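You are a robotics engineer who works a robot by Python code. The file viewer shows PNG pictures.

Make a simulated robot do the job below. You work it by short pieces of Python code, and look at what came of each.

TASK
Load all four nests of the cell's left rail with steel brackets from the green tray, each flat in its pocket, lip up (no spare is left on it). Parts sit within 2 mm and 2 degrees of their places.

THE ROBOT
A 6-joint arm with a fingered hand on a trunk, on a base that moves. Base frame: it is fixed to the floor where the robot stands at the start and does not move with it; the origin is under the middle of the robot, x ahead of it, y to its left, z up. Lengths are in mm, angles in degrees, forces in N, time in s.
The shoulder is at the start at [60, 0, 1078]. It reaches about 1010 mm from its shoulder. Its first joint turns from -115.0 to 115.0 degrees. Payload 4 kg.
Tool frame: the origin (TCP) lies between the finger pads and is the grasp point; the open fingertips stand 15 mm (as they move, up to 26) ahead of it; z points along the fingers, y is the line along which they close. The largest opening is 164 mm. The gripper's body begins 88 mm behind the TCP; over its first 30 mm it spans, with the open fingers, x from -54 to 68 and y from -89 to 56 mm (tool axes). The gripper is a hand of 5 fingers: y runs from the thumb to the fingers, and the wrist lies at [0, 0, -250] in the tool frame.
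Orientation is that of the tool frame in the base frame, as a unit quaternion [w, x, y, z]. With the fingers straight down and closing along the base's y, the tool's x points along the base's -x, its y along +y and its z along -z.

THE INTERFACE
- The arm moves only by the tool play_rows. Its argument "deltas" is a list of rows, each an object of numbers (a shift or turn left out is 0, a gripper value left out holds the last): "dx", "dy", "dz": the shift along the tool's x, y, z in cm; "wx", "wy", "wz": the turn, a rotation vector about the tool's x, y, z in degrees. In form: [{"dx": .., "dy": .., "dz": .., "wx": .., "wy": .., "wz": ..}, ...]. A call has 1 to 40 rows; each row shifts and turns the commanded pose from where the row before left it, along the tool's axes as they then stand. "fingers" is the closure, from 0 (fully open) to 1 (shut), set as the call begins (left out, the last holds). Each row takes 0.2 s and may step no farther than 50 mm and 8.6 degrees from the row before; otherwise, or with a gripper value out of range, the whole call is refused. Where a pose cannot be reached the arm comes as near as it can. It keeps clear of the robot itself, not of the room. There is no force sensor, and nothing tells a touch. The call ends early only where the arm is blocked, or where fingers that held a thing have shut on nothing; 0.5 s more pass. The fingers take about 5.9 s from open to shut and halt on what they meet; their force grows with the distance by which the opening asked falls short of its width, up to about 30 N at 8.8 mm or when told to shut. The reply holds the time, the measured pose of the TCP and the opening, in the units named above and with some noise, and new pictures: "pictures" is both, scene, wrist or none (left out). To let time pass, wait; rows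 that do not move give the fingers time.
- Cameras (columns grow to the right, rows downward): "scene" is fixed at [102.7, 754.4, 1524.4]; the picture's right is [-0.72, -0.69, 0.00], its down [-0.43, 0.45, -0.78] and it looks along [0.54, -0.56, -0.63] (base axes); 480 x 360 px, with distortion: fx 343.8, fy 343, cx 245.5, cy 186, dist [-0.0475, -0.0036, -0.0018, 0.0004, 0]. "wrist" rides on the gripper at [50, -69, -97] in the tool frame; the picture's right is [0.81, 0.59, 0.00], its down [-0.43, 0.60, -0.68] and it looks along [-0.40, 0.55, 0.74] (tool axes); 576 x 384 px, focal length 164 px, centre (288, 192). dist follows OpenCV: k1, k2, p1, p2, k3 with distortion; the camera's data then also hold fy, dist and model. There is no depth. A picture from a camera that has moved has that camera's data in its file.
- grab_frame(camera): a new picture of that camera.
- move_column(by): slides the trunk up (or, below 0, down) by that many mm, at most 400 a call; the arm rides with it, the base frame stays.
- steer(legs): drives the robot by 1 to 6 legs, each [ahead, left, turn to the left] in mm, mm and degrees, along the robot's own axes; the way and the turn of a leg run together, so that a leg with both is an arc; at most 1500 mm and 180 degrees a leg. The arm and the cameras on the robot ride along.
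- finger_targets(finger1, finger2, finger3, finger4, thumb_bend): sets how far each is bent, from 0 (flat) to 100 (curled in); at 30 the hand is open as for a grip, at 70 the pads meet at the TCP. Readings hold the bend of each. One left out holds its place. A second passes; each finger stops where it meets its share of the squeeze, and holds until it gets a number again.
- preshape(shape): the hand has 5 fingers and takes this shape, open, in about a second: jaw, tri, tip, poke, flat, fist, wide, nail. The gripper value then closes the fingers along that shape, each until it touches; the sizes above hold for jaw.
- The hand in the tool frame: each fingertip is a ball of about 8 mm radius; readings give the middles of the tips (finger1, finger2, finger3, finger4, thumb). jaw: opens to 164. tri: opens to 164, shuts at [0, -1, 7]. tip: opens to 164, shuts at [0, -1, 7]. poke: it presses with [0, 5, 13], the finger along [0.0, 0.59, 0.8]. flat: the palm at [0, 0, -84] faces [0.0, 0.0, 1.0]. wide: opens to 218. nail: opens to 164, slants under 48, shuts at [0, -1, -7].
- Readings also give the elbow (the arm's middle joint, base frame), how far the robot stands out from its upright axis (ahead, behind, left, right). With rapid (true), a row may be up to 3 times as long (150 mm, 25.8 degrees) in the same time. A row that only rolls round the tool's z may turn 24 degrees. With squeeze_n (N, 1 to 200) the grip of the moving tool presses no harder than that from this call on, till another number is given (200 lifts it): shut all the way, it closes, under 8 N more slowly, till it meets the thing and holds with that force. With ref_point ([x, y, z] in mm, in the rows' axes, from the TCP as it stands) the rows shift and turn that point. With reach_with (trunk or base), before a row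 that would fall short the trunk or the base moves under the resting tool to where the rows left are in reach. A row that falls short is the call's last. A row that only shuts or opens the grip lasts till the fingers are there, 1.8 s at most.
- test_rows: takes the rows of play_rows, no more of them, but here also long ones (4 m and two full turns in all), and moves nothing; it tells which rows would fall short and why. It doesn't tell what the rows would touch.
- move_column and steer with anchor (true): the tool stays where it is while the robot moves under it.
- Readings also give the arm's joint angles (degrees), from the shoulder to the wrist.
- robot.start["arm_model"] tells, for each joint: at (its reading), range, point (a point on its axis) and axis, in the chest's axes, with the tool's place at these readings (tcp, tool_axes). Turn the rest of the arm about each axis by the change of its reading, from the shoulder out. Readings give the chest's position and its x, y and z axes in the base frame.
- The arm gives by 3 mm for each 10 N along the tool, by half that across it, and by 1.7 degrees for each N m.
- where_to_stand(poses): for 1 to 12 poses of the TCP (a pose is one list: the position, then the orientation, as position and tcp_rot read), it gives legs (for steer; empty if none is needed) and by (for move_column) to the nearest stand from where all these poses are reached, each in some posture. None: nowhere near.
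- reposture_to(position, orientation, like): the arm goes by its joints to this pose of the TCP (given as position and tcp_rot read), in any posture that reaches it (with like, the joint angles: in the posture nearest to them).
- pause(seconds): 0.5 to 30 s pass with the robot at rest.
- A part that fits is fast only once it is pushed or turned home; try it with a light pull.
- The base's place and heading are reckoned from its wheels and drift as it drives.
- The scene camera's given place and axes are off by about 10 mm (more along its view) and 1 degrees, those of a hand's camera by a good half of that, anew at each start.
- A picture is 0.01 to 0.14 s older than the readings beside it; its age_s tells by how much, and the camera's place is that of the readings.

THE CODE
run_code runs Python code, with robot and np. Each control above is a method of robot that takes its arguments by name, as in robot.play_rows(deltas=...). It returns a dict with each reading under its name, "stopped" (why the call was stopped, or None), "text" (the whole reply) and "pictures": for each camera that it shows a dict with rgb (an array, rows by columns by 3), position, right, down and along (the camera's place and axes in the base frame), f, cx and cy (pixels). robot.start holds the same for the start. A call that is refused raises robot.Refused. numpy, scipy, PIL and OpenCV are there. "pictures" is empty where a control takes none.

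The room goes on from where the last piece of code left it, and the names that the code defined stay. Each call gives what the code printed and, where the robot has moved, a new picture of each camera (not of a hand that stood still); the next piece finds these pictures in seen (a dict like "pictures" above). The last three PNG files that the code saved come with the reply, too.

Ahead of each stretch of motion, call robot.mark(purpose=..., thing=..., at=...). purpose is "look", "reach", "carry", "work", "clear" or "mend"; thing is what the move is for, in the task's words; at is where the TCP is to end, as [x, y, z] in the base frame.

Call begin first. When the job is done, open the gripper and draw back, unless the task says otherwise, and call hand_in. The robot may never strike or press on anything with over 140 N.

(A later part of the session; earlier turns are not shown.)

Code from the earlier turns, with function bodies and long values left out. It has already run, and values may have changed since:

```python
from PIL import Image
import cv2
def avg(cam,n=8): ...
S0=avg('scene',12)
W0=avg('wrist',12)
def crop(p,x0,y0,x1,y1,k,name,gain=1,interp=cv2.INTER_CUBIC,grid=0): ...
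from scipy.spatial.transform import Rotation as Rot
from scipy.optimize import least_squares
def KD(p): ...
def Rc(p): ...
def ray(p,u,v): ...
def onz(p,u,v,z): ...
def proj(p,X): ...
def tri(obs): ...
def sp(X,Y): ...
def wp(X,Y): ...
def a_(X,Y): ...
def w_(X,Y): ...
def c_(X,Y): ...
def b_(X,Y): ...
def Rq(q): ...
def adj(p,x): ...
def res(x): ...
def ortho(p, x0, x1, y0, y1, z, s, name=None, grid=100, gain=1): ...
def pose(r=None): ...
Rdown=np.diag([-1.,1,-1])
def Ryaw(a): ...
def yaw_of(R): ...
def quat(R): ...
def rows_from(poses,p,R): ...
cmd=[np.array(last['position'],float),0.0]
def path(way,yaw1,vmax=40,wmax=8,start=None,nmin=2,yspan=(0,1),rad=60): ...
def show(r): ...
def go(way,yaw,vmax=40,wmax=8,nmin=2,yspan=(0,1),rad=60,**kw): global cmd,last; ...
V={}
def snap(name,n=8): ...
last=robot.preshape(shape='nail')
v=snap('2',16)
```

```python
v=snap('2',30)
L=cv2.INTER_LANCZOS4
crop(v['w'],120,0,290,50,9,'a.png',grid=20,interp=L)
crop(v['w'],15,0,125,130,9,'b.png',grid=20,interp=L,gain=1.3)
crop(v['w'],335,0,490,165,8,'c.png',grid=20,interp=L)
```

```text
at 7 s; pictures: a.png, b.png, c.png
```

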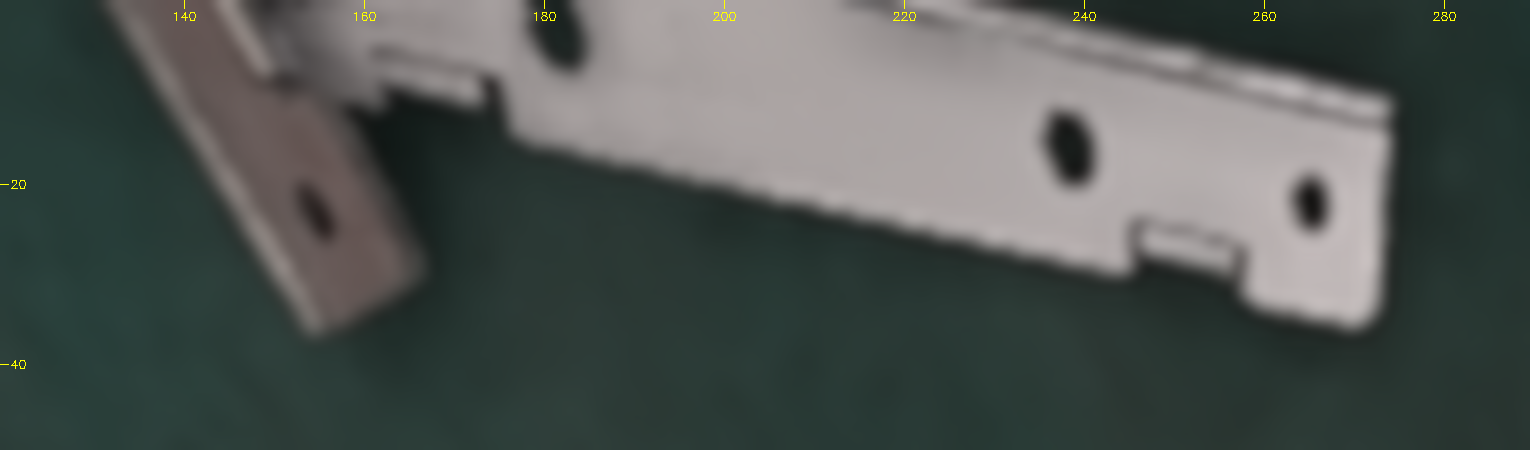

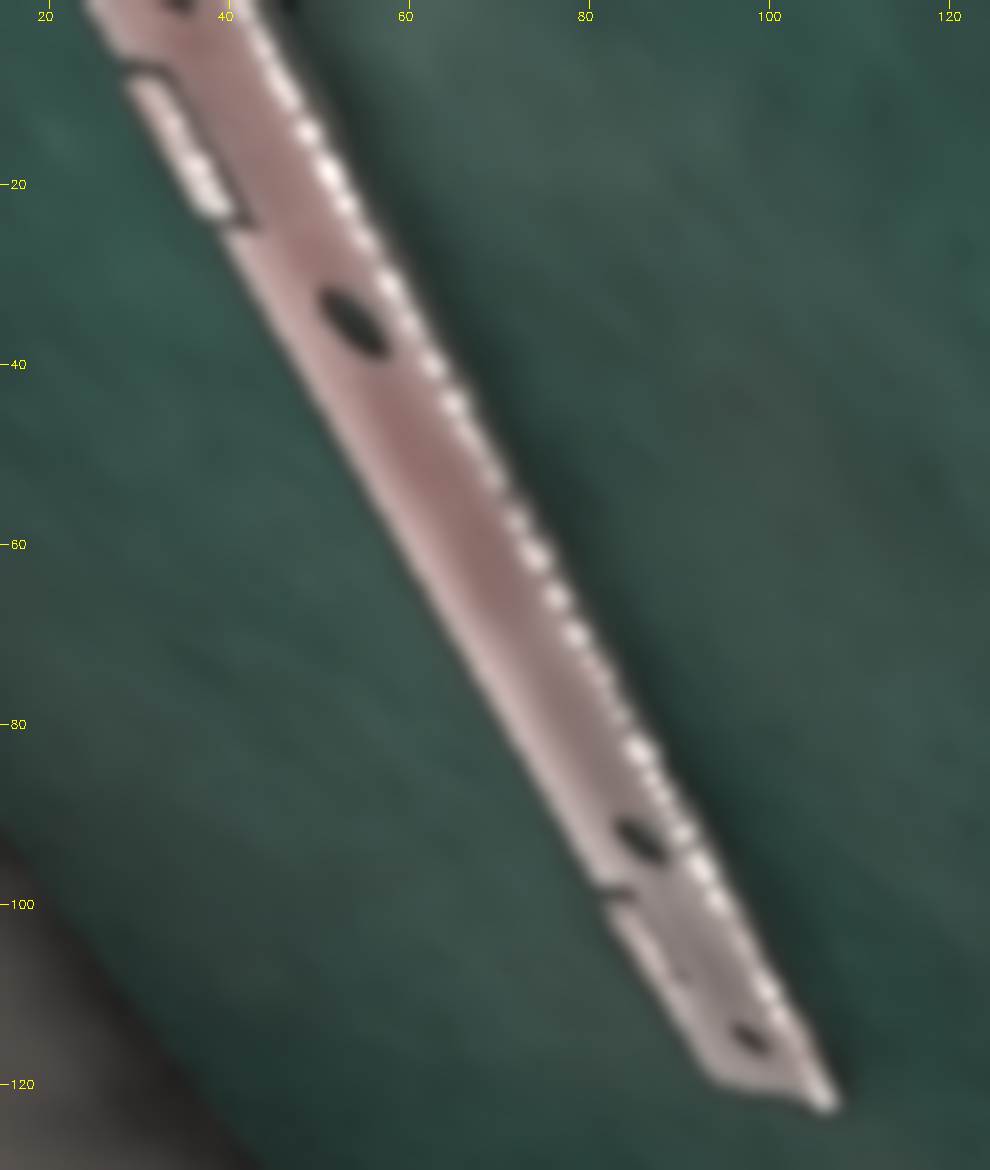

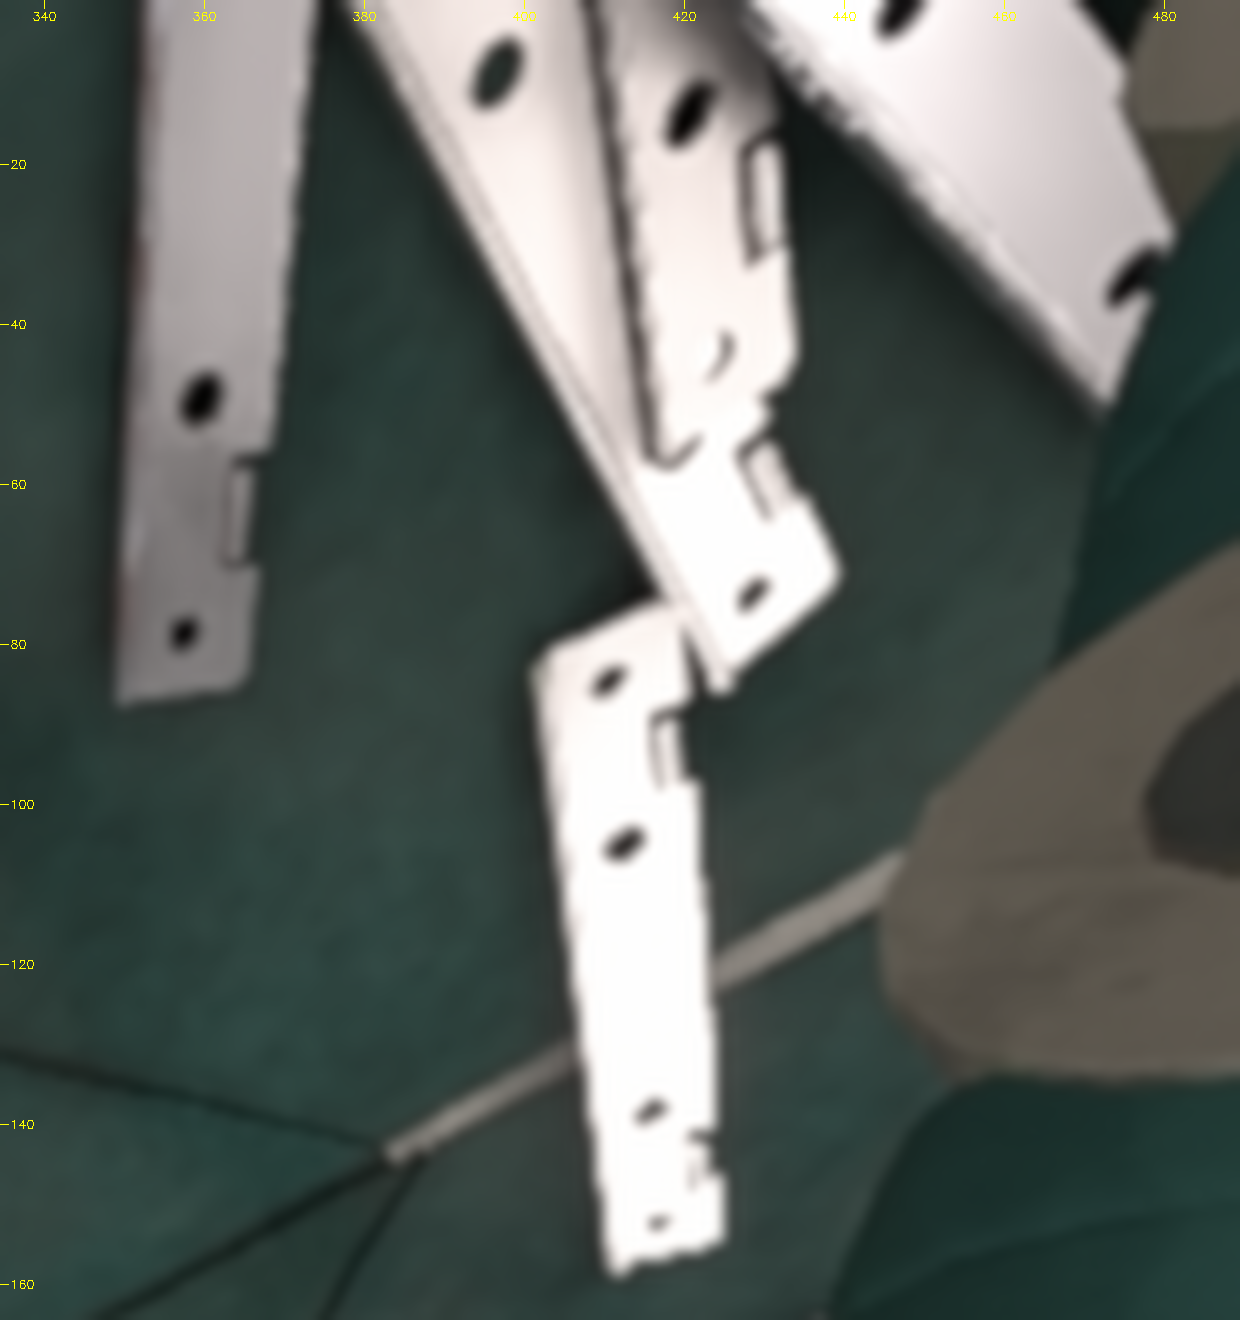

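```python
for n in '012':
    r=V[n]['r'];p,R=pose(r);w=V[n]['w']
    print(n,R.T@(w['position']-p),np.round(Rc(w)@R,4).tolist())
fr=[robot.grab_frame(camera='wrist')['pictures']['wrist'] for _ in range(6)]
for q in fr: print(q['position'],q['along'].tolist())
def sph(c,r,cam):
    d=c-cam;L_=np.linalg.norm(d);d/=L_;a=np.cross(d,[0,0,1.]);a/=np.linalg.norm(a);b=np.cross(d,a)
    t=np.linspace(0,2*np.pi,60)[:,None]
    return c-d*r*r/L_+r*np.sqrt(1-r*r/L_**2)*(np.cos(t)*a+np.sin(t)*b)
def over(p,box,k,name,polys=(),pts=(),gain=1):
    x0,y0,x1,y1=box
    crop(p,x0,y0,x1,y1,k,name,gain=gain,grid=20,interp=L);im=np.array(Image.open(name))
    for P in polys:
        uv=(proj(p,P)-[x0,y0]+.5)*k-.5
        cv2.polylines(im,[np.round(uv*16).astype(np.int32)],False,(255,0,0),1,cv2.LINE_AA,4)
    for P in pts:
        uv=(proj(p,P)[0]-[x0,y0]+.5)*k-.5
        cv2.circle(im,(int(round(uv[0])),int(round(uv[1]))),2,(0,255,0),-1)
    Image.fromarray(im).save(name)
for n,f in(('1','a.png'),('2','b.png')):
    r=V[n]['r'];p,R=pose(r);w=V[n]['w'];T=np.array(r['fingertips'])@R.T+p
    over(w,(200,120,380,290),7,f,[sph(t,8,w['position']) for t in T[[1,2,4]]],gain=1.5)
r=V['0']['r'];p,R=pose(r);w=V['0']['w'];T=np.array(r['fingertips'])@R.T+p
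over(w,(100,0,470,320),4,'c.png',[sph(t,8,w['position']) for t in T],gain=1.3)
```

```text
0 [ 48.9  -70.3  -97.56] [[0.8095, 0.5871, -0.002], [-0.4324, 0.5938, -0.6785], [-0.3972, 0.5502, 0.7346]]
1 [ 49.3  -69.59 -97.06] [[0.8096, 0.5869, -0.0004], [-0.4311, 0.5942, -0.679], [-0.3984, 0.5499, 0.7341]]
2 [ 48.3  -70.5  -99.56] [[0.8087, 0.5882, -0.0017], [-0.4341, 0.5949, -0.6764], [-0.3968, 0.5478, 0.7365]]
[530.5 -63.6 777.4] [0.3953, 0.5463, -0.7384]
[530.5 -63.6 777.4] [0.3953, 0.5463, -0.7384]
[530.5 -63.6 777.4] [0.3953, 0.5463, -0.7384]
[530.5 -63.6 777.4] [0.3953, 0.5463, -0.7384]
[530.5 -63.6 777.4] [0.3953, 0.5463, -0.7384]
[530.5 -63.6 777.4] [0.3953, 0.5463, -0.7384]
at 7 s; pictures: a.png, b.png, c.png
```

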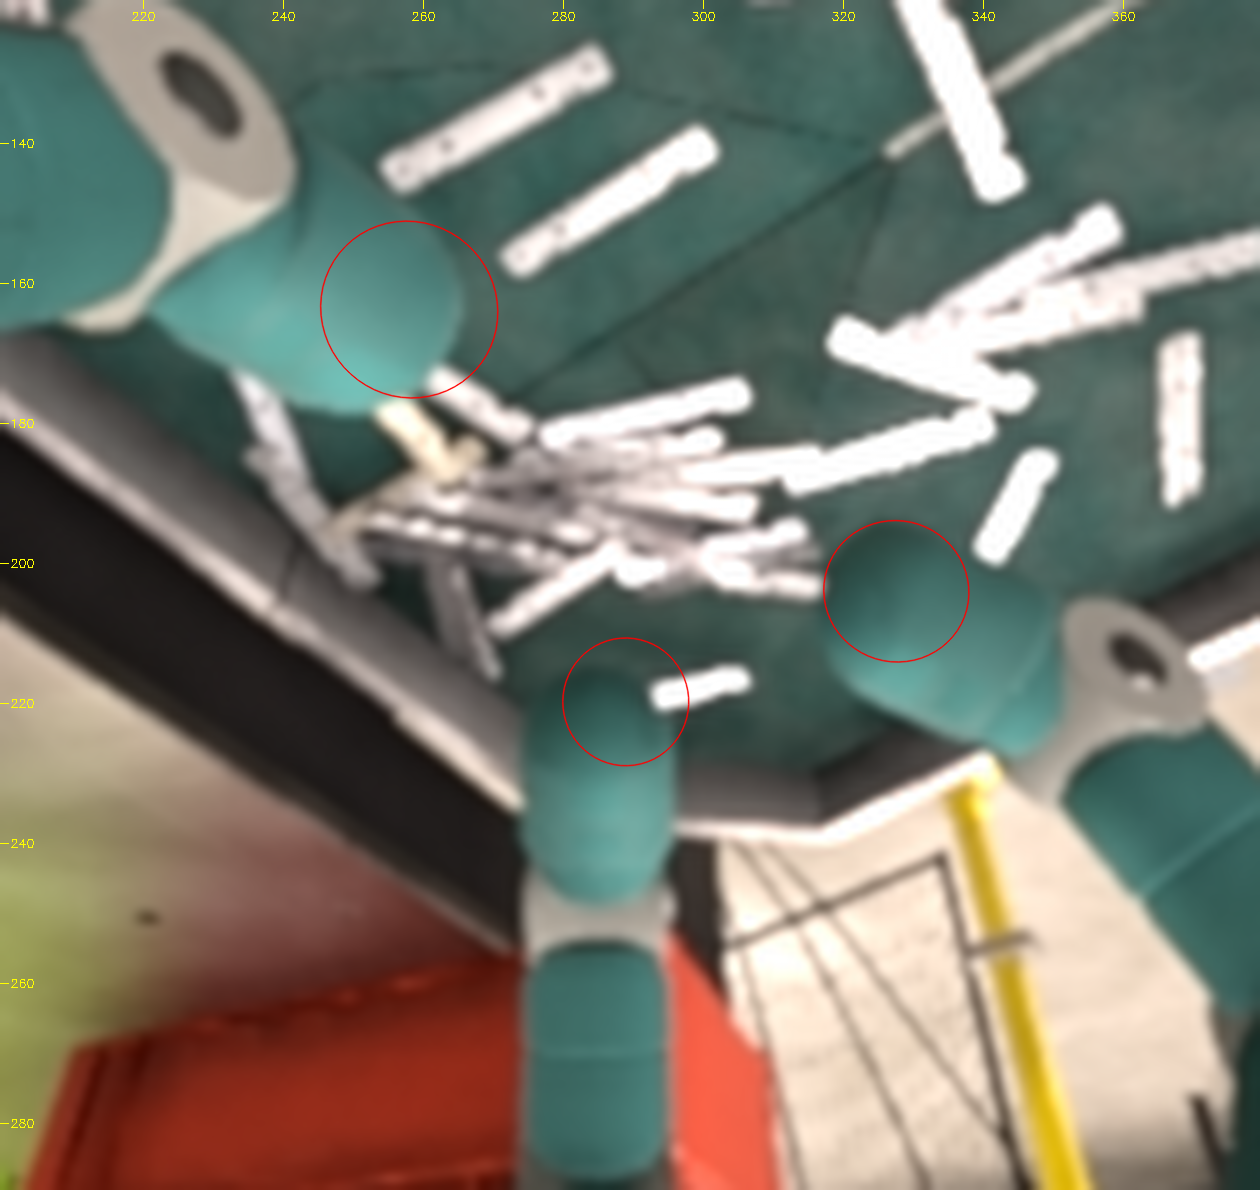

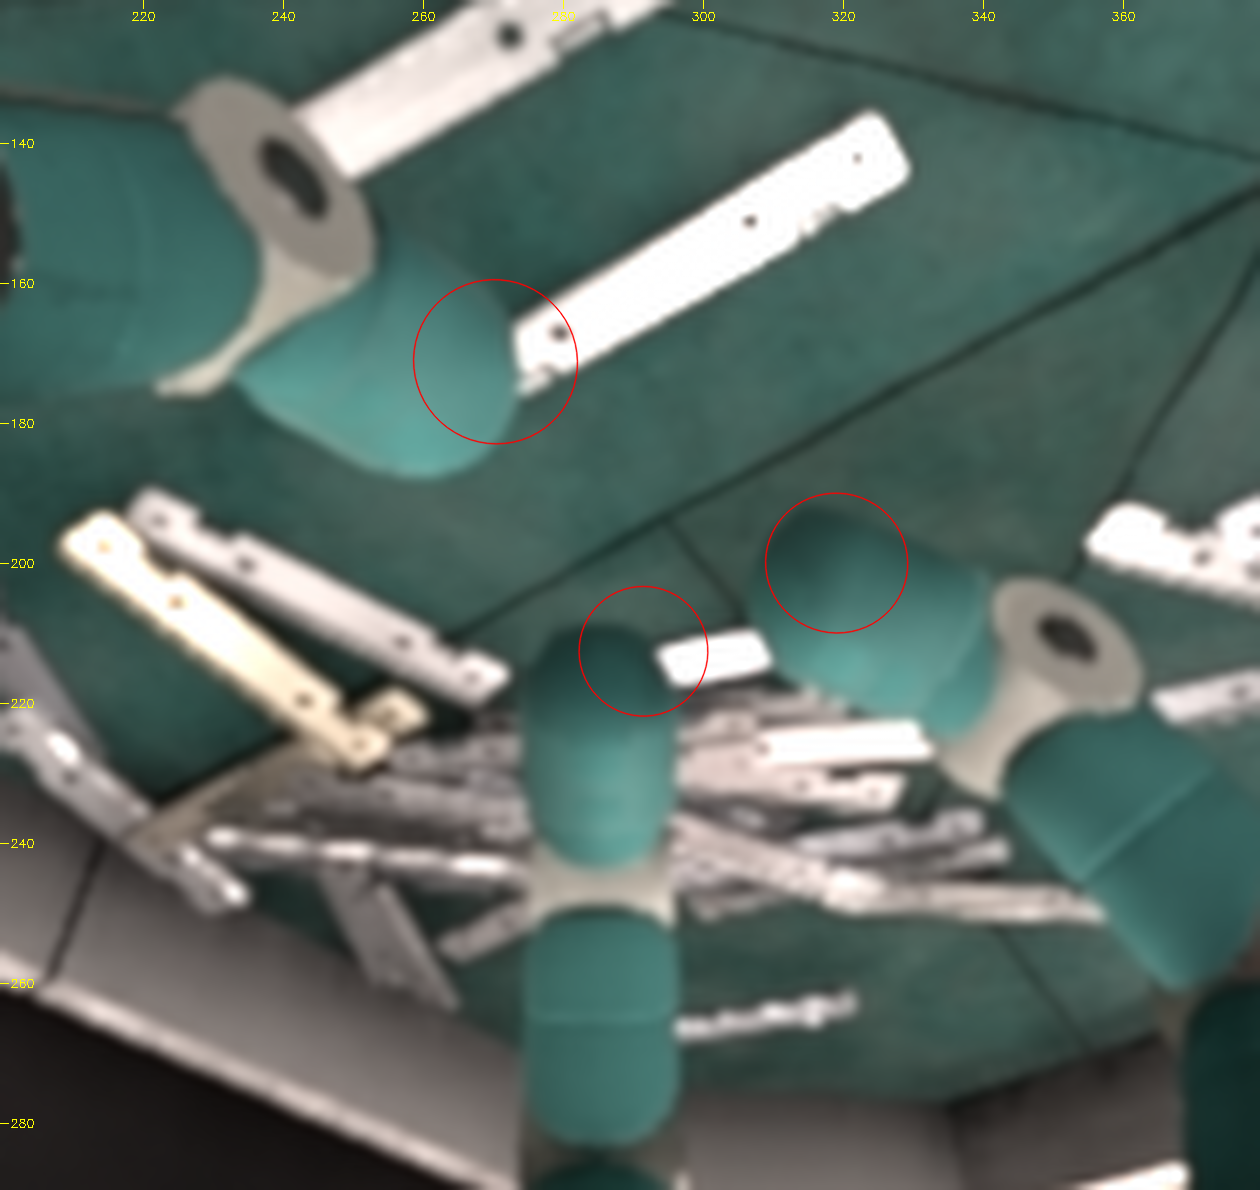

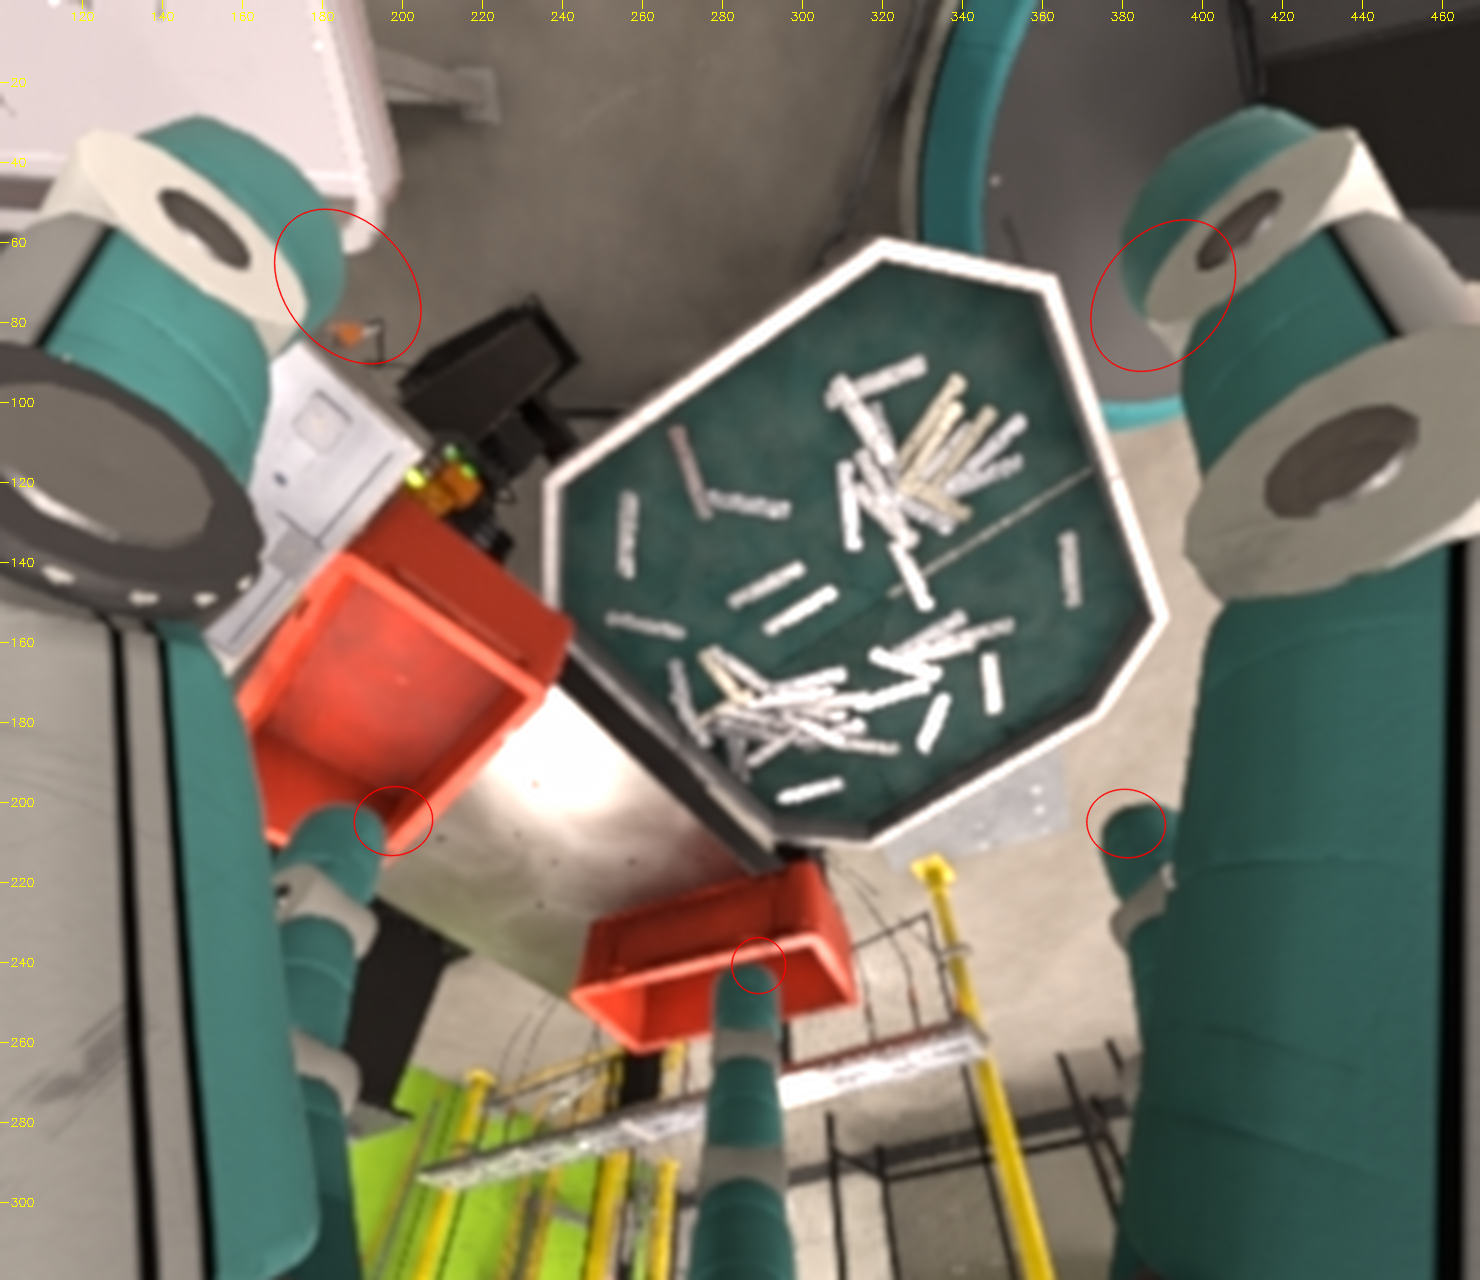

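```python
from scipy import ndimage as ndi
def gray(p): return p['rgb'].mean(2)
def blob(p,u,v,r=2.5):
    g=gray(p);k=int(2*np.ceil(r)+3)
    cl=ndi.grey_closing(g,size=(k,k));d=(cl-g)/cl
    for _ in range(6):
        Y,X=np.mgrid[0:g.shape[0],0:g.shape[1]];m=np.hypot(X-u,Y-v)<=r
        w=np.clip(d-.3*d[m].max(),0,None)*m;u,v=(w*X).sum()/w.sum(),(w*Y).sum()/w.sum()
    return (u,v)
def cen(p,u,v,th=None):
    g=p['rgb'][...,0];th=th or (g[int(round(v)),int(round(u))]+50)/2
    lab,_=ndi.label(g>th);m=ndi.binary_fill_holes(lab==lab[int(round(v)),int(round(u))]);Y,X=np.nonzero(m);return X.mean(),Y.mean()
def cp(x0,y0,k): return lambda X,Y:(x0+X/k-.5,y0+Y/k-.5)
A1=cp(280,0,8);B1=cp(185,40,9);B2=cp(200,70,8);a2=cp(120,0,9);b2=cp(15,0,9);c2=cp(335,0,8);F=cp(0,0,3)
w1,w2=V['1']['w'],V['2']['w']
OBS={ # point -> list of (view,u,v,sigma)
'b6h1':[('1',*B1(891,807),.3),('2',*B2(713,364),.2)],'b6h2':[('1',*B1(827,839),.3),('2',*B2(582,440),.2)],
'b5h1':[('1',*B1(1025,908),.3),('2',*B2(980,581),.2)],'b5h2':[('1',*B1(964,944),.3),('2',*B2(856,653),.2)],'b5h3':[('1',*B1(854,1015),.3),('2',*B2(640,780),.2)],
'b9h1':[('1',*B1(811,531),.3),('2',*a2(1311,203),.2)],'b9h2':[('1',*B1(730,518),.3),('2',*a2(1070,148),.2)],'b9h3':[('1',*B1(562,489),.3),('2',*a2(557,30),.4)],
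'b10h':[('1',*B1(471,541),.3),('2',*a2(316,213),.2)],
'b8h2':[('1',*B1(142,567),.3),('2',*b2(354,323),.2)],
'b11h1':[('1',*A1(239,932),.3),('2',*c2(183,633),.2)],'b11h2':[('1',*A1(231,858),.3),('2',*c2(201,398),.2)],
'b12h1':[('1',*A1(409,948),.3),('2',*c2(608,681),.2)],'b12h2':[('1',*A1(433,1006),.3),('2',*c2(624,843),.2)],'b12h3':[('1',*A1(479,1114),.3),('2',*c2(651,1110),.2)],
'seam':[('0',*wp(682,690),.8),('1',*A1(374,1134),.5),('2',*c2(386,1154),.5)],
'rimB':[('0',*wp(90,495),.5),('1',*F(445,238),.7)],
'post':[('0',333,217.3,1),('1',*cp(200,120,7)(982,770),1.5)],
'binA':[('0',*w_(428,153),.6),('1',*F(597,916),.7)],'binB':[('0',*w_(915,30),.6),('1',*F(900,884),3)],'binC':[('0',*w_(992,165),.6),('1',*F(943,920),.7)],'binD':[('0',*w_(560,267),.6),('1',*F(692,951),.7)],
}
for k,a,b in[('c5',(525,718),B1(918,978)),('c6',(467,673),B1(772,872)),('c1',(997,647),F(1231,388)),('c2',(860,846),F(1106,540)),('c3',(758,916),F(1036,577))]:
    OBS[k]=[('0',*cen(W0,*wp(*a)),.3),('1',*cen(w1,*b),.4)];print(k,OBS[k])
c36,s36=np.cos(np.radians(36)),np.sin(np.radians(36))
w=V['0']['w'];al=np.array([-s36*.6774,c36*.6774,.7356]);al/=np.linalg.norm(al);ri=np.array([c36,s36,0]);RC0=np.array([ri,np.cross(al,ri),al]);PC0=np.array([49.5,-69.5,-97.3])
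def toolpose(w):
    R=Rc(w).T@RC0;U,_,Vt=np.linalg.svd(R);R=U@Vt;return w['position']-R@PC0,R
for n in '012':
    p,R=toolpose(V[n]['w']);print(n,p,np.degrees(Rot.from_matrix(R@Rdown.T).as_rotvec()),V[n]['cmd'],V[n]['r']['position'])
def toolcam(h):
    Rr=Rot.from_rotvec(np.radians(h[3:6])).as_matrix()@RC0
    return dict(position=PC0+RC0.T@h[:3],right=Rr[0],down=Rr[1],along=Rr[2],f=164.1+h[6],cx=287.5,cy=191.5)
def wcam(w,h,e=np.zeros(6)):
    p,R=toolpose(w);R=Rot.from_rotvec(np.radians(e[3:])).as_matrix()@R;p=p+e[:3];c=toolcam(h);q=dict(c);q['rgb']=w['rgb'];q['position']=p+R@c['position']
    for k in('right','down','along'):q[k]=R@c[k]
    return q
T7=cp(200,120,7);T4=cp(100,0,4)
TIP=[('1',4,T7(461,310)),('1',2,T7(600,668)),('1',1,T7(835,570)),('2',4,T7(520,385)),('2',2,T7(598,622)),('2',1,T7(770,532)),
('0',4,T4(345,275)),('0',0,T4(1123,270)),('0',3,T4(381,822)),('0',1,T4(1106,822)),('0',2,T4(747,963))]
def tipres(h):
    c=toolcam(h);o=[]
    for n,i,uv in TIP:
        O,d=ray(c,*uv);T=np.array(V[n]['r']['fingertips'][i]);o.append((np.linalg.norm(np.cross(T-O,d))-8)/.8)
    for n,u in(('0',286.2),('1',285.2),('2',285.2)):
        T=np.array(V[n]['r']['fingertips'][2]);rr=np.hypot(*T[:2]);o.append((proj(c,[-s36*rr,c36*rr,T[2]])[0,0]-u)/.6)
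    # joint discs of thumb and finger1 are mirror images in the start picture
    nrm=np.array([c36,s36,0]);M=np.eye(3)-2*np.outer(nrm,nrm)
    for a,b in[(T4(204,229),T4(1240,230)),(T4(381,822),T4(1106,822))]:
        O,d=ray(c,*a);O2,d2=ray(c,*b);O2=M@O2;d2=M@d2
        o+=list(((O+d*(90 if a[1]<100 else 160))-(O2+d2*((O+d*(90 if a[1]<100 else 160)-O2)@d2)))/.7)
    return o
def ba(views,OBS,h0,extra=None,verbose=True):
    names=list(OBS);cams={n:wcam(V[n]['w'],h0) for n in views}
    X0=np.array([tri([(cams[o[0]],o[1],o[2]) for o in OBS[k]])[0] for k in names])
    def f(x):
        h=x[:7];E=x[7:7+6*len(views)].reshape(-1,6);X=x[7+6*len(views):].reshape(-1,3)
        cams={n:wcam(V[n]['w'],h,e) for n,e in zip(views,E)}
        o=[(proj(cams[n],P)[0]-[u,v])/s for k,P in zip(names,X) for n,u,v,s in OBS[k]]
        return np.r_[np.ravel(o),tipres(h),h/[5,5,10,.6,.6,.6,1],(E/[.8,.8,.8,.15,.15,.15]).ravel(),extra(dict(zip(names,X))) if extra else []]
    s=least_squares(f,np.r_[h0,np.zeros(6*len(views)),X0.ravel()],loss='soft_l1',x_scale='jac',max_nfev=40)
    sd=np.sqrt(np.diag(np.linalg.inv(s.jac.T@s.jac)));x=s.x
    E=x[7:7+6*len(views)].reshape(-1,6);X=dict(zip(names,x[7+6*len(views):].reshape(-1,3)))
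    if verbose:
        print('cost',s.cost,'h',x[:7],'sd',sd[:7]);print(E);print(np.array(tipres(x[:7])))
        for k in X:print(k,X[k])
    return x[:7],dict(zip(views,E)),X
H,E,X=ba(['0','1','2'],OBS,np.array([2,-2,12,0,0,0,0.]));print(toolcam(H))
```

```text
c5 [('0', np.float64(300.3833333333333), np.float64(151.68333333333334), 0.3), ('1', np.float64(287.1585365853659), np.float64(148.0609756097561), 0.4)]
c6 [('0', np.float64(291.93650793650795), np.float64(145.36507936507937), 0.3), ('1', np.float64(270.73655913978496), np.float64(136.56989247311827), 0.4)]
c1 [('0', np.float64(367.1587301587302), np.float64(141.71428571428572), 0.3), ('1', np.float64(410.03846153846155), np.float64(127.72596153846153), 0.4)]
c2 [('0', np.float64(347.4901960784314), np.float64(170.7450980392157), 0.3), ('1', np.float64(368.155737704918), np.float64(179.36885245901638), 0.4)]
c3 [('0', np.float64(332.94), np.float64(180.28), 0.3), ('1', np.float64(344.46478873239437), np.float64(191.70422535211267), 0.4)]
0 [ 470.07 -218.52 1149.19] [0.02 0.04 0.05] (array([ 469.6, -218. , 1148.8]), 0) [469.6, -218.0, 1148.8]
1 [518.43 -60.55 881.25] [-0.   -0.06  0.06] (array([520., -60., 880.]), 0) [518.2, -60.7, 881.3]
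2 [579.63   5.67 679.75] [-0.12  0.24 -0.03] (array([580.,   8., 680.]), 0) [578.6, 6.7, 677.6]
cost 16.633345544932663 h [ 2.94 -0.56 12.9  -0.77  0.11 -0.12  0.21] sd [0.51 0.76 1.35 0.22 0.19 0.19 0.99]
[[ 0.14  0.14  0.1   0.03 -0.03  0.19]
 [-0.4  -0.36 -0.24 -0.03  0.04 -0.13]
 [ 0.23  0.2   0.13  0.01 -0.   -0.03]]
[ 1.87  0.19 -0.25  0.16  0.33  0.64  1.59 -1.04 -0.43  0.   -0.8  -0.32
  0.09 -0.1  -0.63 -1.09 -0.64  0.11 -0.33  0.27]
b6h1 [559.77 -16.31 611.08]
b6h2 [579.3  -16.75 603.17]
b5h1 [548.    25.13 609.72]
b5h2 [565.1   22.22 613.99]
b5h3 [602.36  24.4  607.03]
b9h1 [538.12 -73.25 607.92]
b9h2 [550.49 -85.7  609.15]
b9h3 [ 575.36 -110.93  609.75]
b10h [ 597.4  -115.64  612.04]
b8h2 [ 660.5  -154.67  610.24]
b11h1 [499.91  -6.25 611.26]
b11h2 [492.34 -22.49 611.68]
b12h1 [466.22  23.67 610.07]
b12h2 [467.75  41.09 610.3 ]
b12h3 [470.53  76.66 610.21]
seam [497.62  67.24 604.72]
rimB [ 679.04 -222.43  647.5 ]
post [ 827.26 1113.59  122.26]
binA [1031.24  190.76  828.29]
binB [712.46 237.51 842.34]
binC [760.68 408.34 827.5 ]
binD [1070.87  348.46  828.08]
c5 [572.58  15.46 632.61]
c6 [586.44 -24.86 627.84]
c1 [334.17 148.69 604.64]
c2 [455.04 246.74 594.71]
c3 [538.9  300.8  545.64]
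{'position': array([ 46.98, -61.03, -87.43]), 'right': array([0.81, 0.59, 0.  ]), 'down': array([-0.44,  0.6 , -0.67]), 'along': array([-0.39,  0.54,  0.74]), 'f': np.float64(164.30917440373918), 'cx': 287.5, 'cy': 191.5}
at 7 s; pictures: none, as the robot has not moved
```

```python
def local(p,c,ang,hl,hw,s,name=None,gain=1,tick=10,lo=0):
    # rectified view on plane z=c[2]; picture right = direction ang, up = left of it
    a=np.radians(ang);ex=np.array([np.cos(a),np.sin(a),0]);ey=np.array([-np.sin(a),np.cos(a),0])
    U,W=np.meshgrid(np.arange(-hl,hl+1e-6,s),np.arange(hw,-hw-1e-6,-s))
    P=np.array(c,float)+U.reshape(-1,1)*ex+W.reshape(-1,1)*ey;uv=proj(p,P).astype(np.float32)
    im=cv2.remap(p['rgb'].astype(np.float32),uv[:,0].reshape(U.shape),uv[:,1].reshape(U.shape),cv2.INTER_LANCZOS4)
    if not tick: return im
    im=np.clip((im-lo)*gain,0,255).astype(np.uint8).copy()
    for u in np.arange(-(hl//tick)*tick,hl+1e-6,tick):
        cv2.putText(im,str(int(u)),(int((u+hl)/s)-8,12),0,.4,(255,255,0),1)
        for w in np.arange(-(hw//tick)*tick,hw+1e-6,tick): cv2.circle(im,(int(round((u+hl)/s)),int(round((hw-w)/s))),1,(255,0,0),-1)
    for w in np.arange(-(hw//tick)*tick,hw+1e-6,tick): cv2.putText(im,str(int(w)),(2,int((hw-w)/s)+4),0,.4,(255,255,0),1)
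    if name: Image.fromarray(im).save(name)
    return im
C=wcam(V['2']['w'],H,E['2'])
ims=[]
for b in('b5','b6','b9','b12'):
    hs=[onz(C,*blob(C,*OBS[k][1][1:3]),610) for k in OBS if k.startswith(b+'h')]
    d=hs[-1]-hs[0];ang=np.degrees(np.arctan2(d[1],d[0]));c=hs[0]+d/np.linalg.norm(d)*35.6
    print(b,hs,np.linalg.norm(np.diff(hs,axis=0),axis=1),c,ang)
    ims.append(local(C,c,ang,55,12,.08,tick=5))
Image.fromarray(np.vstack(ims)).save('a.png')
```

```text
b5 [array([548.01,  25.08, 610.  ]), array([565.73,  24.4 , 610.  ]), array([601.13,  23.12, 610.  ])] [17.74 35.42] [583.58  23.77 610.  ] -2.1218207314266655
b6 [array([559.96, -15.97, 610.  ]), array([577.36, -18.22, 610.  ])] [17.55] [595.26 -20.53 610.  ] -7.359651670940018
b9 [array([538.04, -73.  , 610.  ]), array([550.44, -85.56, 610.  ]), array([ 575.28, -110.84,  610.  ])] [17.65 35.43] [563.01 -98.37 610.  ] -45.454633529456174
b12 [array([466.13,  23.79, 610.  ]), array([467.53,  41.54, 610.  ]), array([470.42,  77.06, 610.  ])] [17.81 35.64] [468.99  59.27 610.  ] 85.3991248166726
at 7 s; pictures: a.png
```

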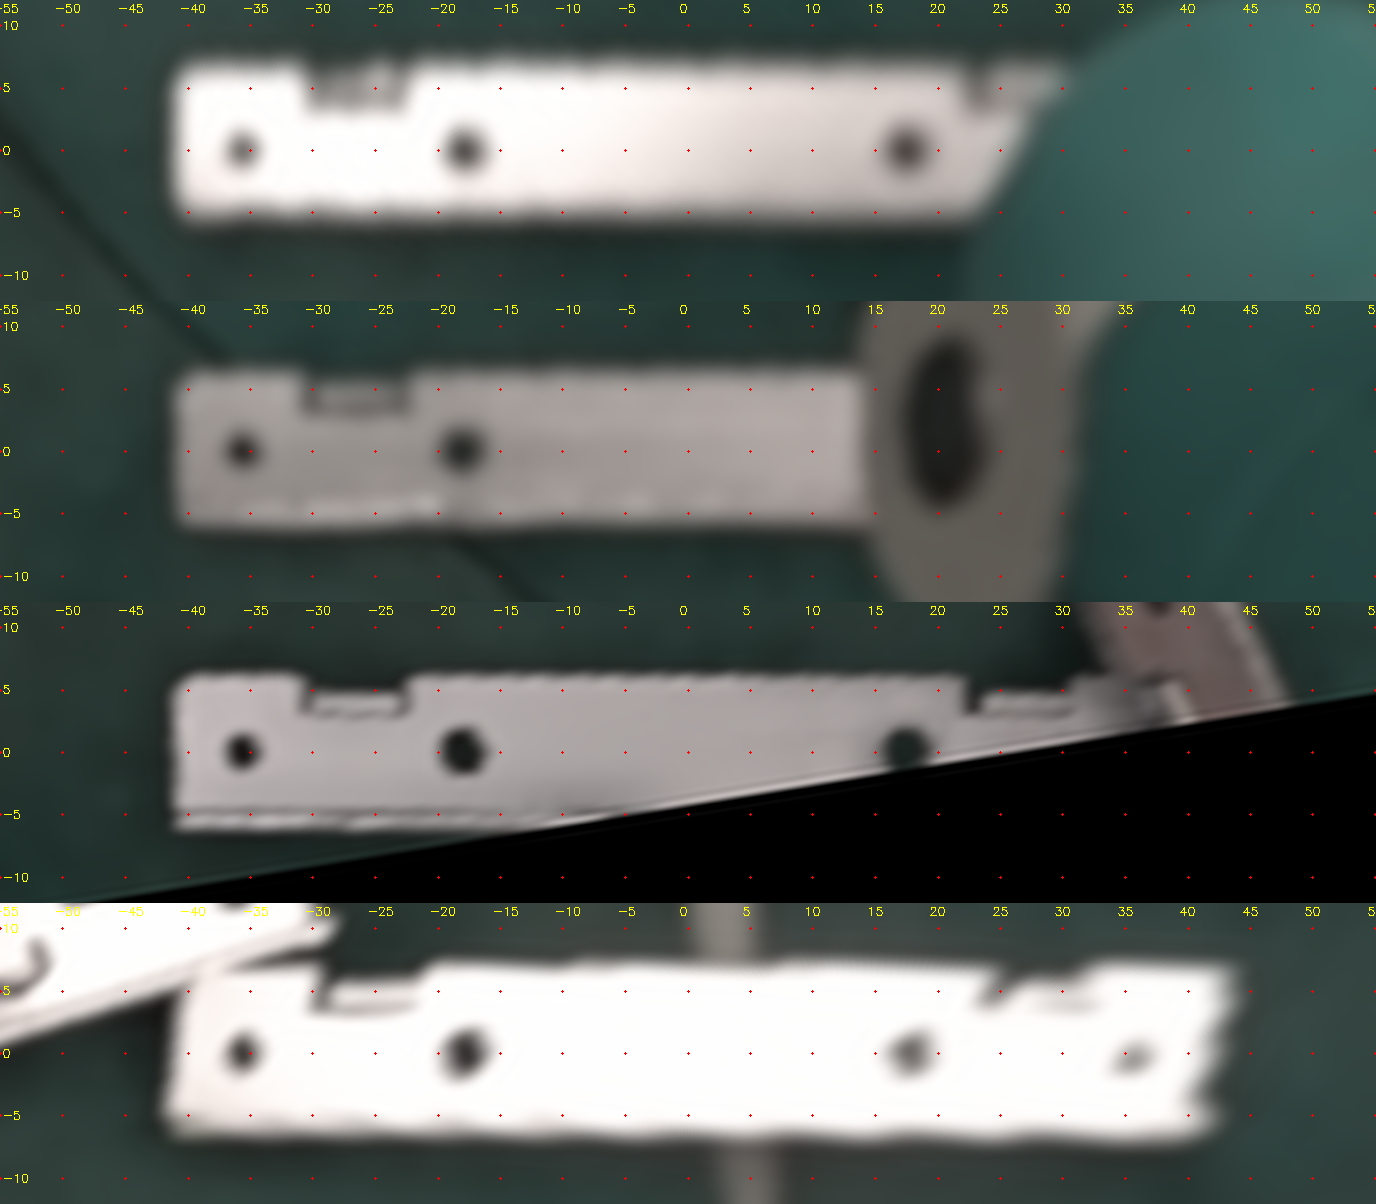

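```python
def est(n):
    p,R=toolpose(V[n]['w']);e=E.get(n,np.zeros(6));return p+e[:3],Rot.from_rotvec(np.radians(e[3:])).as_matrix()@R
p,R=est('2');print(p,yaw_of(R))
tgt=np.array([583.5,25.3,625])
robot.mark(purpose='reach',thing='steel bracket in the green tray',at=[583.5,25.3,610])
go([cmd[0]+tgt-p],-2.1,vmax=25,fingers=0.84)
v=snap('3',16)
print(toolpose(v['w'])[0],cmd)
C=wcam(v['w'],H);p,R=est('3');T=np.array(last['fingertips'])@R.T+p
over(C,(220,110,380,250),8,'a.png',[sph(t,8,C['position']) for t in T[[1,2,4]]],gain=1.2)
local(C,[583.5,23.8,610],-2.12,70,60,.12,'b.png',tick=10)
```

```text
[579.86   5.87 679.88] -0.057800353256387556
4 rows
{'stopped': None, 't': 8.0, 'position': [583.7, 26.9, 624.9], 'grip_width': 26.5, 'joint angles': [-2.7, 58.5, 0.0, 97.3, 0.5, 24.1, -85.8], 'robot x, y, heading': [0.2, 2.0, -0.1], 'trunk travel left (down, up)': [-606.0, 384.0]}
yaw -1.83 z axis [0.0001, 0.004, -1.0] tips [[110.6, -35.9, -9.4], [12.3, 17.3, -8.1], [-12.5, 16.6, -8.1], [-111.3, -35.9, -8.8], [0.5, -20.3, -8.0]]
[583.18  25.66 626.29] [array([583.64,  27.43, 625.12]), -2.1]
at 8 s; pictures: scene, wrist, a.png, b.png
```

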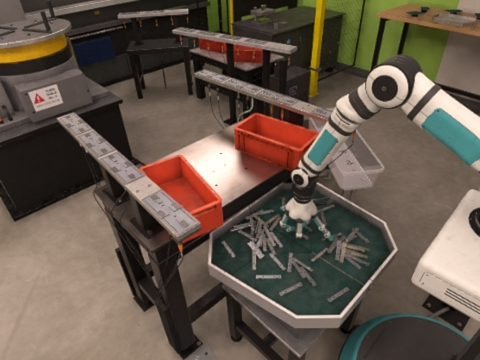

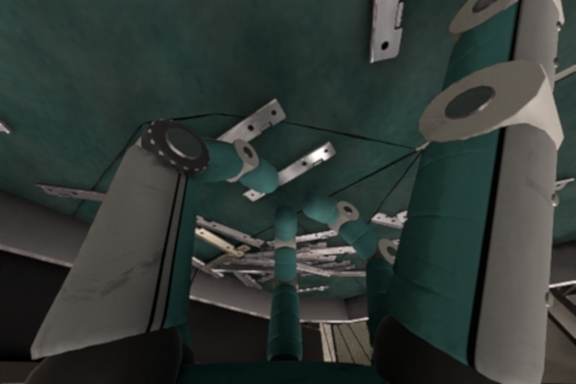

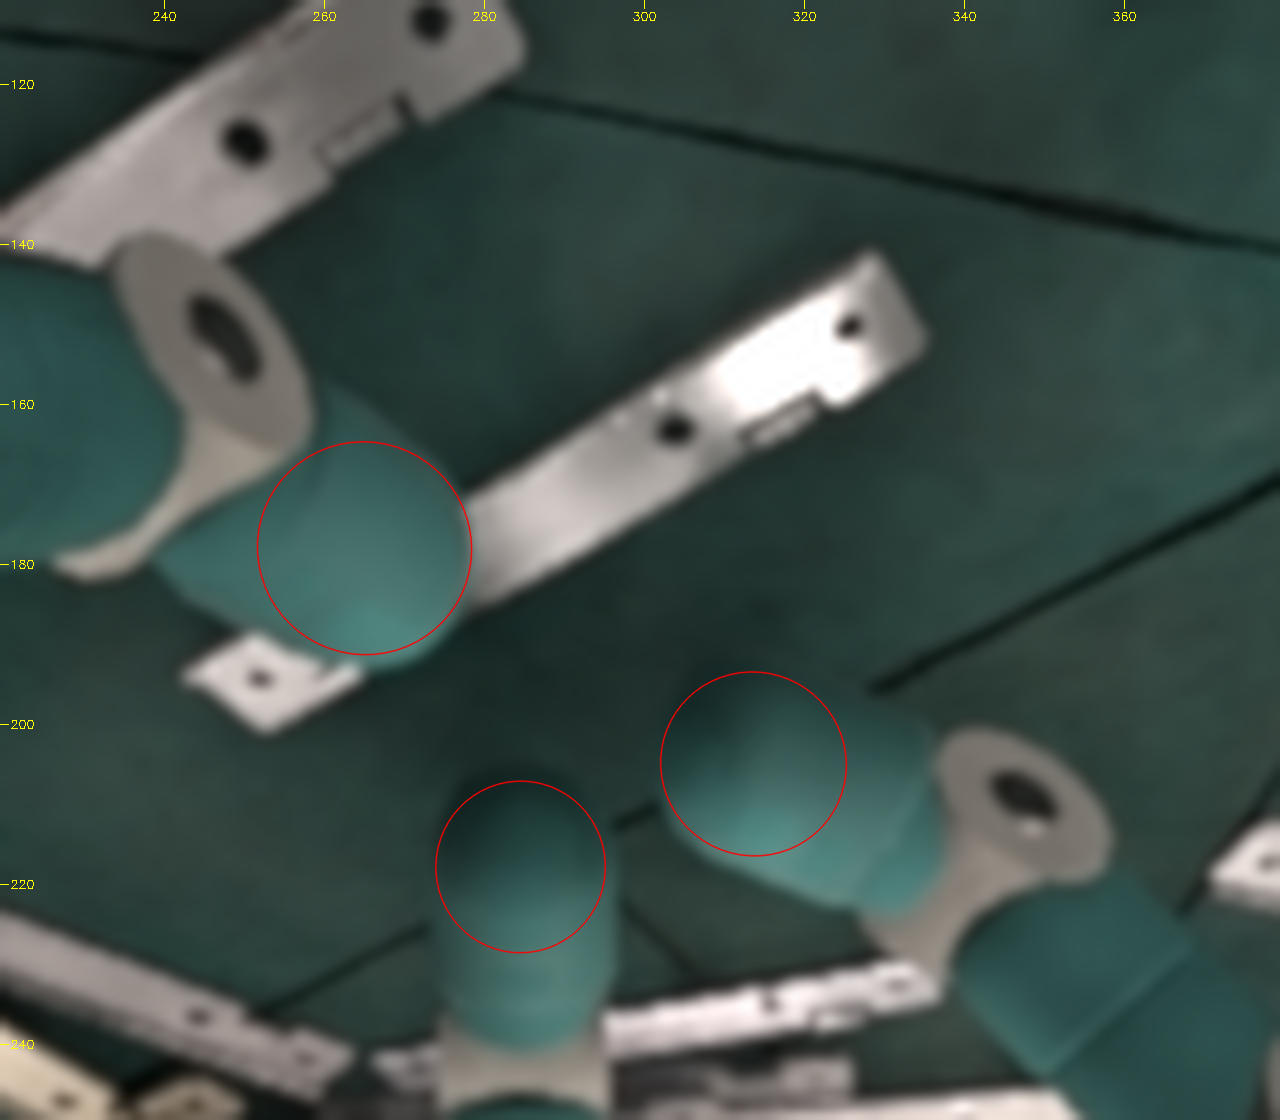

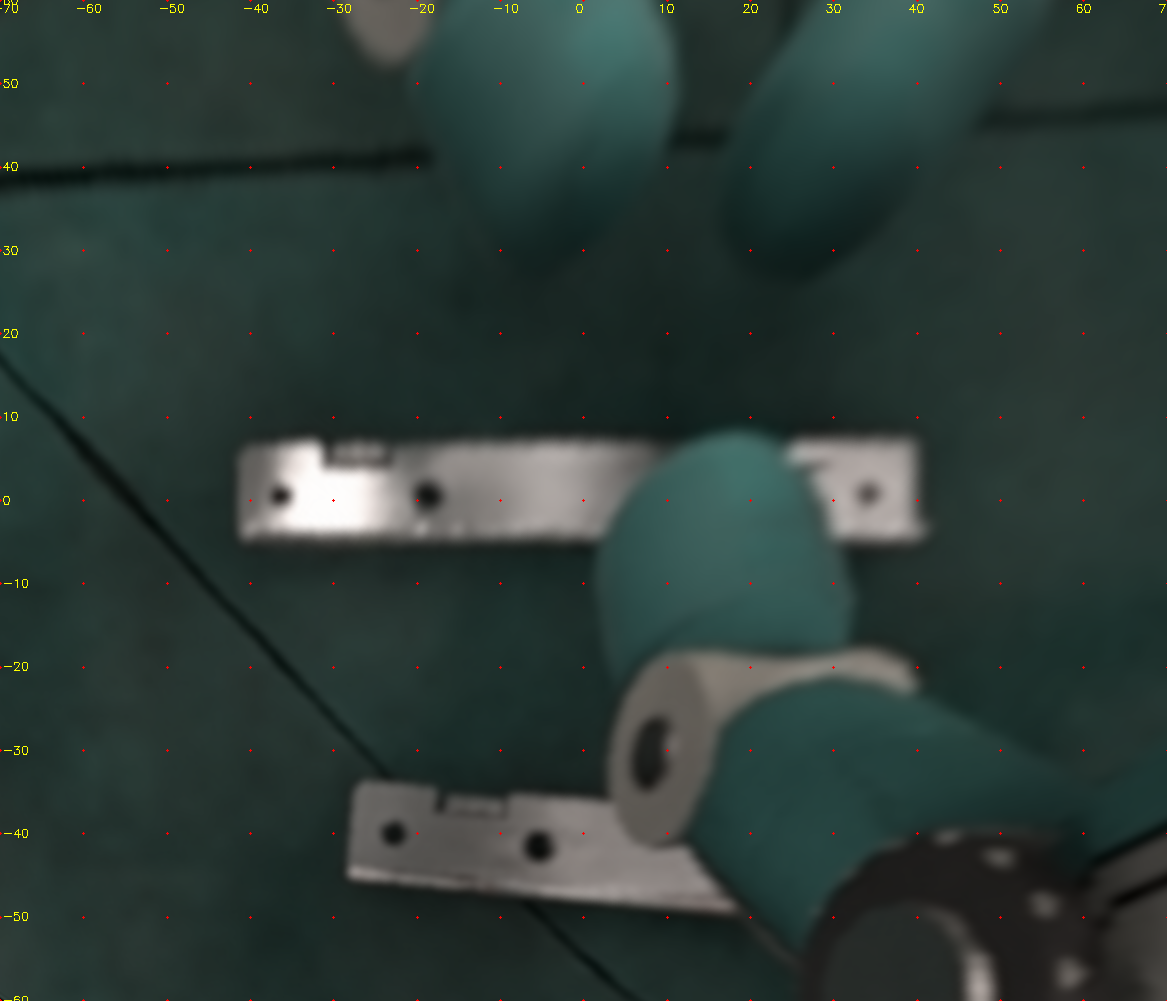

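```python
A3=cp(220,110,8);w3=V['3']['w']
for k in('c5','c6','c1','c2','c3','post','binB','seam'): pass
OBS['b5h1'].append(('3',*blob(w3,*A3(850,326)),.2));OBS['b5h2'].append(('3',*blob(w3,*A3(675,429),3),.2))
OBS['b6h1'].append(('3',*blob(w3,*A3(431,20),3),.2));OBS['b6h2'].append(('3',*blob(w3,*A3(246,143),4),.2))
OBS['b11h1'].append(('3',*blob(w3,385,45,6),.3))
def ex(X):
    z=np.array([X[k][2] for k in('b5h1','b5h2','b5h3','b6h1','b6h2','b8h2','b9h1','b12h2','b12h3')]);return (z-z.mean())/.3
H,E,X=ba(['0','1','2','3'],OBS,H,ex)
p,R=est('3');print(p,yaw_of(R))
C=wcam(w3,H,E['3']);z=X['b5h2'][2]
h1=onz(C,*OBS['b5h1'][-1][1:3],z);h4=onz(C,*blob(w3,*A3(260,679),2),z);print(h1,h4,np.linalg.norm(h1-h4),R.T@(h1-p),R.T@(h4-p))
```

```text
cost 18.710593564169425 h [ 2.76 -0.6  12.97 -0.75  0.04 -0.15  0.19] sd [0.47 0.72 1.32 0.2  0.17 0.19 0.97]
[[ 0.15  0.12  0.09  0.02 -0.03  0.21]
 [-0.5  -0.27 -0.19 -0.03  0.05 -0.08]
 [-0.12  0.53  0.1   0.02  0.01  0.  ]
 [ 0.46 -0.32  0.    0.01 -0.   -0.06]]
[ 1.82  0.18 -0.24  0.11  0.32  0.64  1.64 -0.98 -0.33 -0.07 -0.84 -0.36
  0.14 -0.04 -0.74 -1.1  -0.7   0.23 -0.31  0.41]
b6h1 [559.72 -15.62 609.78]
b6h2 [577.04 -17.83 609.74]
b5h1 [547.59  25.49 609.75]
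b5h2 [565.49  24.76 609.75]
b5h3 [600.77  23.51 609.75]
b9h1 [537.75 -72.66 609.72]
b9h2 [550.18 -85.26 609.21]
b9h3 [ 575.05 -110.43  609.73]
b10h [ 597.07 -115.12  611.99]
b8h2 [ 660.36 -154.2   609.78]
b11h1 [499.61  -6.05 611.71]
b11h2 [491.96 -22.14 611.6 ]
b12h1 [465.74  24.07 609.97]
b12h2 [467.07  41.78 609.78]
b12h3 [469.84  77.45 609.77]
seam [497.09  67.85 604.5 ]
rimB [ 678.78 -221.79  647.33]
post [ 824.66 1113.08  124.69]
binA [1031.01  191.73  828.04]
binB [711.92 238.05 842.52]
binC [759.97 408.91 827.84]
binD [1070.5   349.57  827.97]
c5 [571.67  15.27 634.25]
c6 [585.69 -24.68 628.91]
c1 [333.41 149.13 604.83]
c2 [454.25 247.47 594.82]
c3 [537.97 301.19 546.26]
[583.64  25.34 626.29] -1.9465674391579832
[547.59  25.47 609.75] [618.33  23.05 609.75] 70.77735789859352 [36.04 -1.15 16.5 ] [-34.73  -1.16  16.58]
at 8 s; pictures: none, as the robot has not moved
```

```python
HOL=np.array([35.4,17.7,-17.7,-35.4])
def fitb(w,x0,use=(0,1,3),flat=True,name=None,it=2):
    # bracket pose in the tool frame from its holes: x,y,z,yaw(,pitch)
    c=toolcam(H);c['rgb']=w['rgb']
    def pts(x,s=HOL):
        a,b=np.radians(x[3]),np.radians(x[4]);return x[:3]+np.outer(s,[np.cos(a)*np.cos(b),np.sin(a)*np.cos(b),np.sin(b)])
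    x=np.array(x0,float)
    for _ in range(it):
        uv=np.array([blob(w,*q,3 if i<2 else 2.5) for i,q in enumerate(proj(c,pts(x))) if i in use])
        s=least_squares(lambda x:np.r_[((proj(c,pts(x))[list(use)]-uv)/.15).ravel(),x[4]/(.05 if flat else 3)],x);x=s.x
    print('bracket in tool',x,'res',s.fun[:-1]*.15,'uv',uv.ravel())
    if name: over(c,(225,125,375,250),8,name,pts=pts(x),gain=1.2)
    return x
go([cmd[0]+[-.5,0,-18.5]],-2.1,vmax=8)
v=snap('4',16);print(toolpose(v['w'])[0],cmd)
x=fitb(v['w'],[0,-1.2,-1,0,0],use=(0,1,3),name='a.png')
```

```text
4 rows
{'stopped': None, 't': 9.3, 'position': [583.6, 26.4, 605.9], 'grip_width': 26.5, 'joint angles': [-2.7, 61.0, 0.0, 95.8, 0.5, 23.0, -85.8], 'robot x, y, heading': [0.2, 2.0, -0.1], 'trunk travel left (down, up)': [-606.0, 384.0]}
yaw -1.83 z axis [0.0021, 0.004, -1.0] tips [[112.0, -37.1, -11.3], [12.8, 17.1, -7.9], [-12.3, 16.8, -7.8], [-112.1, -37.2, -10.7], [-0.4, -20.3, -8.8]]
[582.79  26.75 607.27] [array([583.14,  27.43, 606.62]), -2.1]
bracket in tool [ 0.24 -1.03 -1.73 -0.07 -0.01] res [-0.15  0.14  0.21 -0.24 -0.06  0.11] uv [330.57 164.94 305.62 178.94 248.09 210.58]
at 9 s; pictures: scene, wrist, a.png
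```

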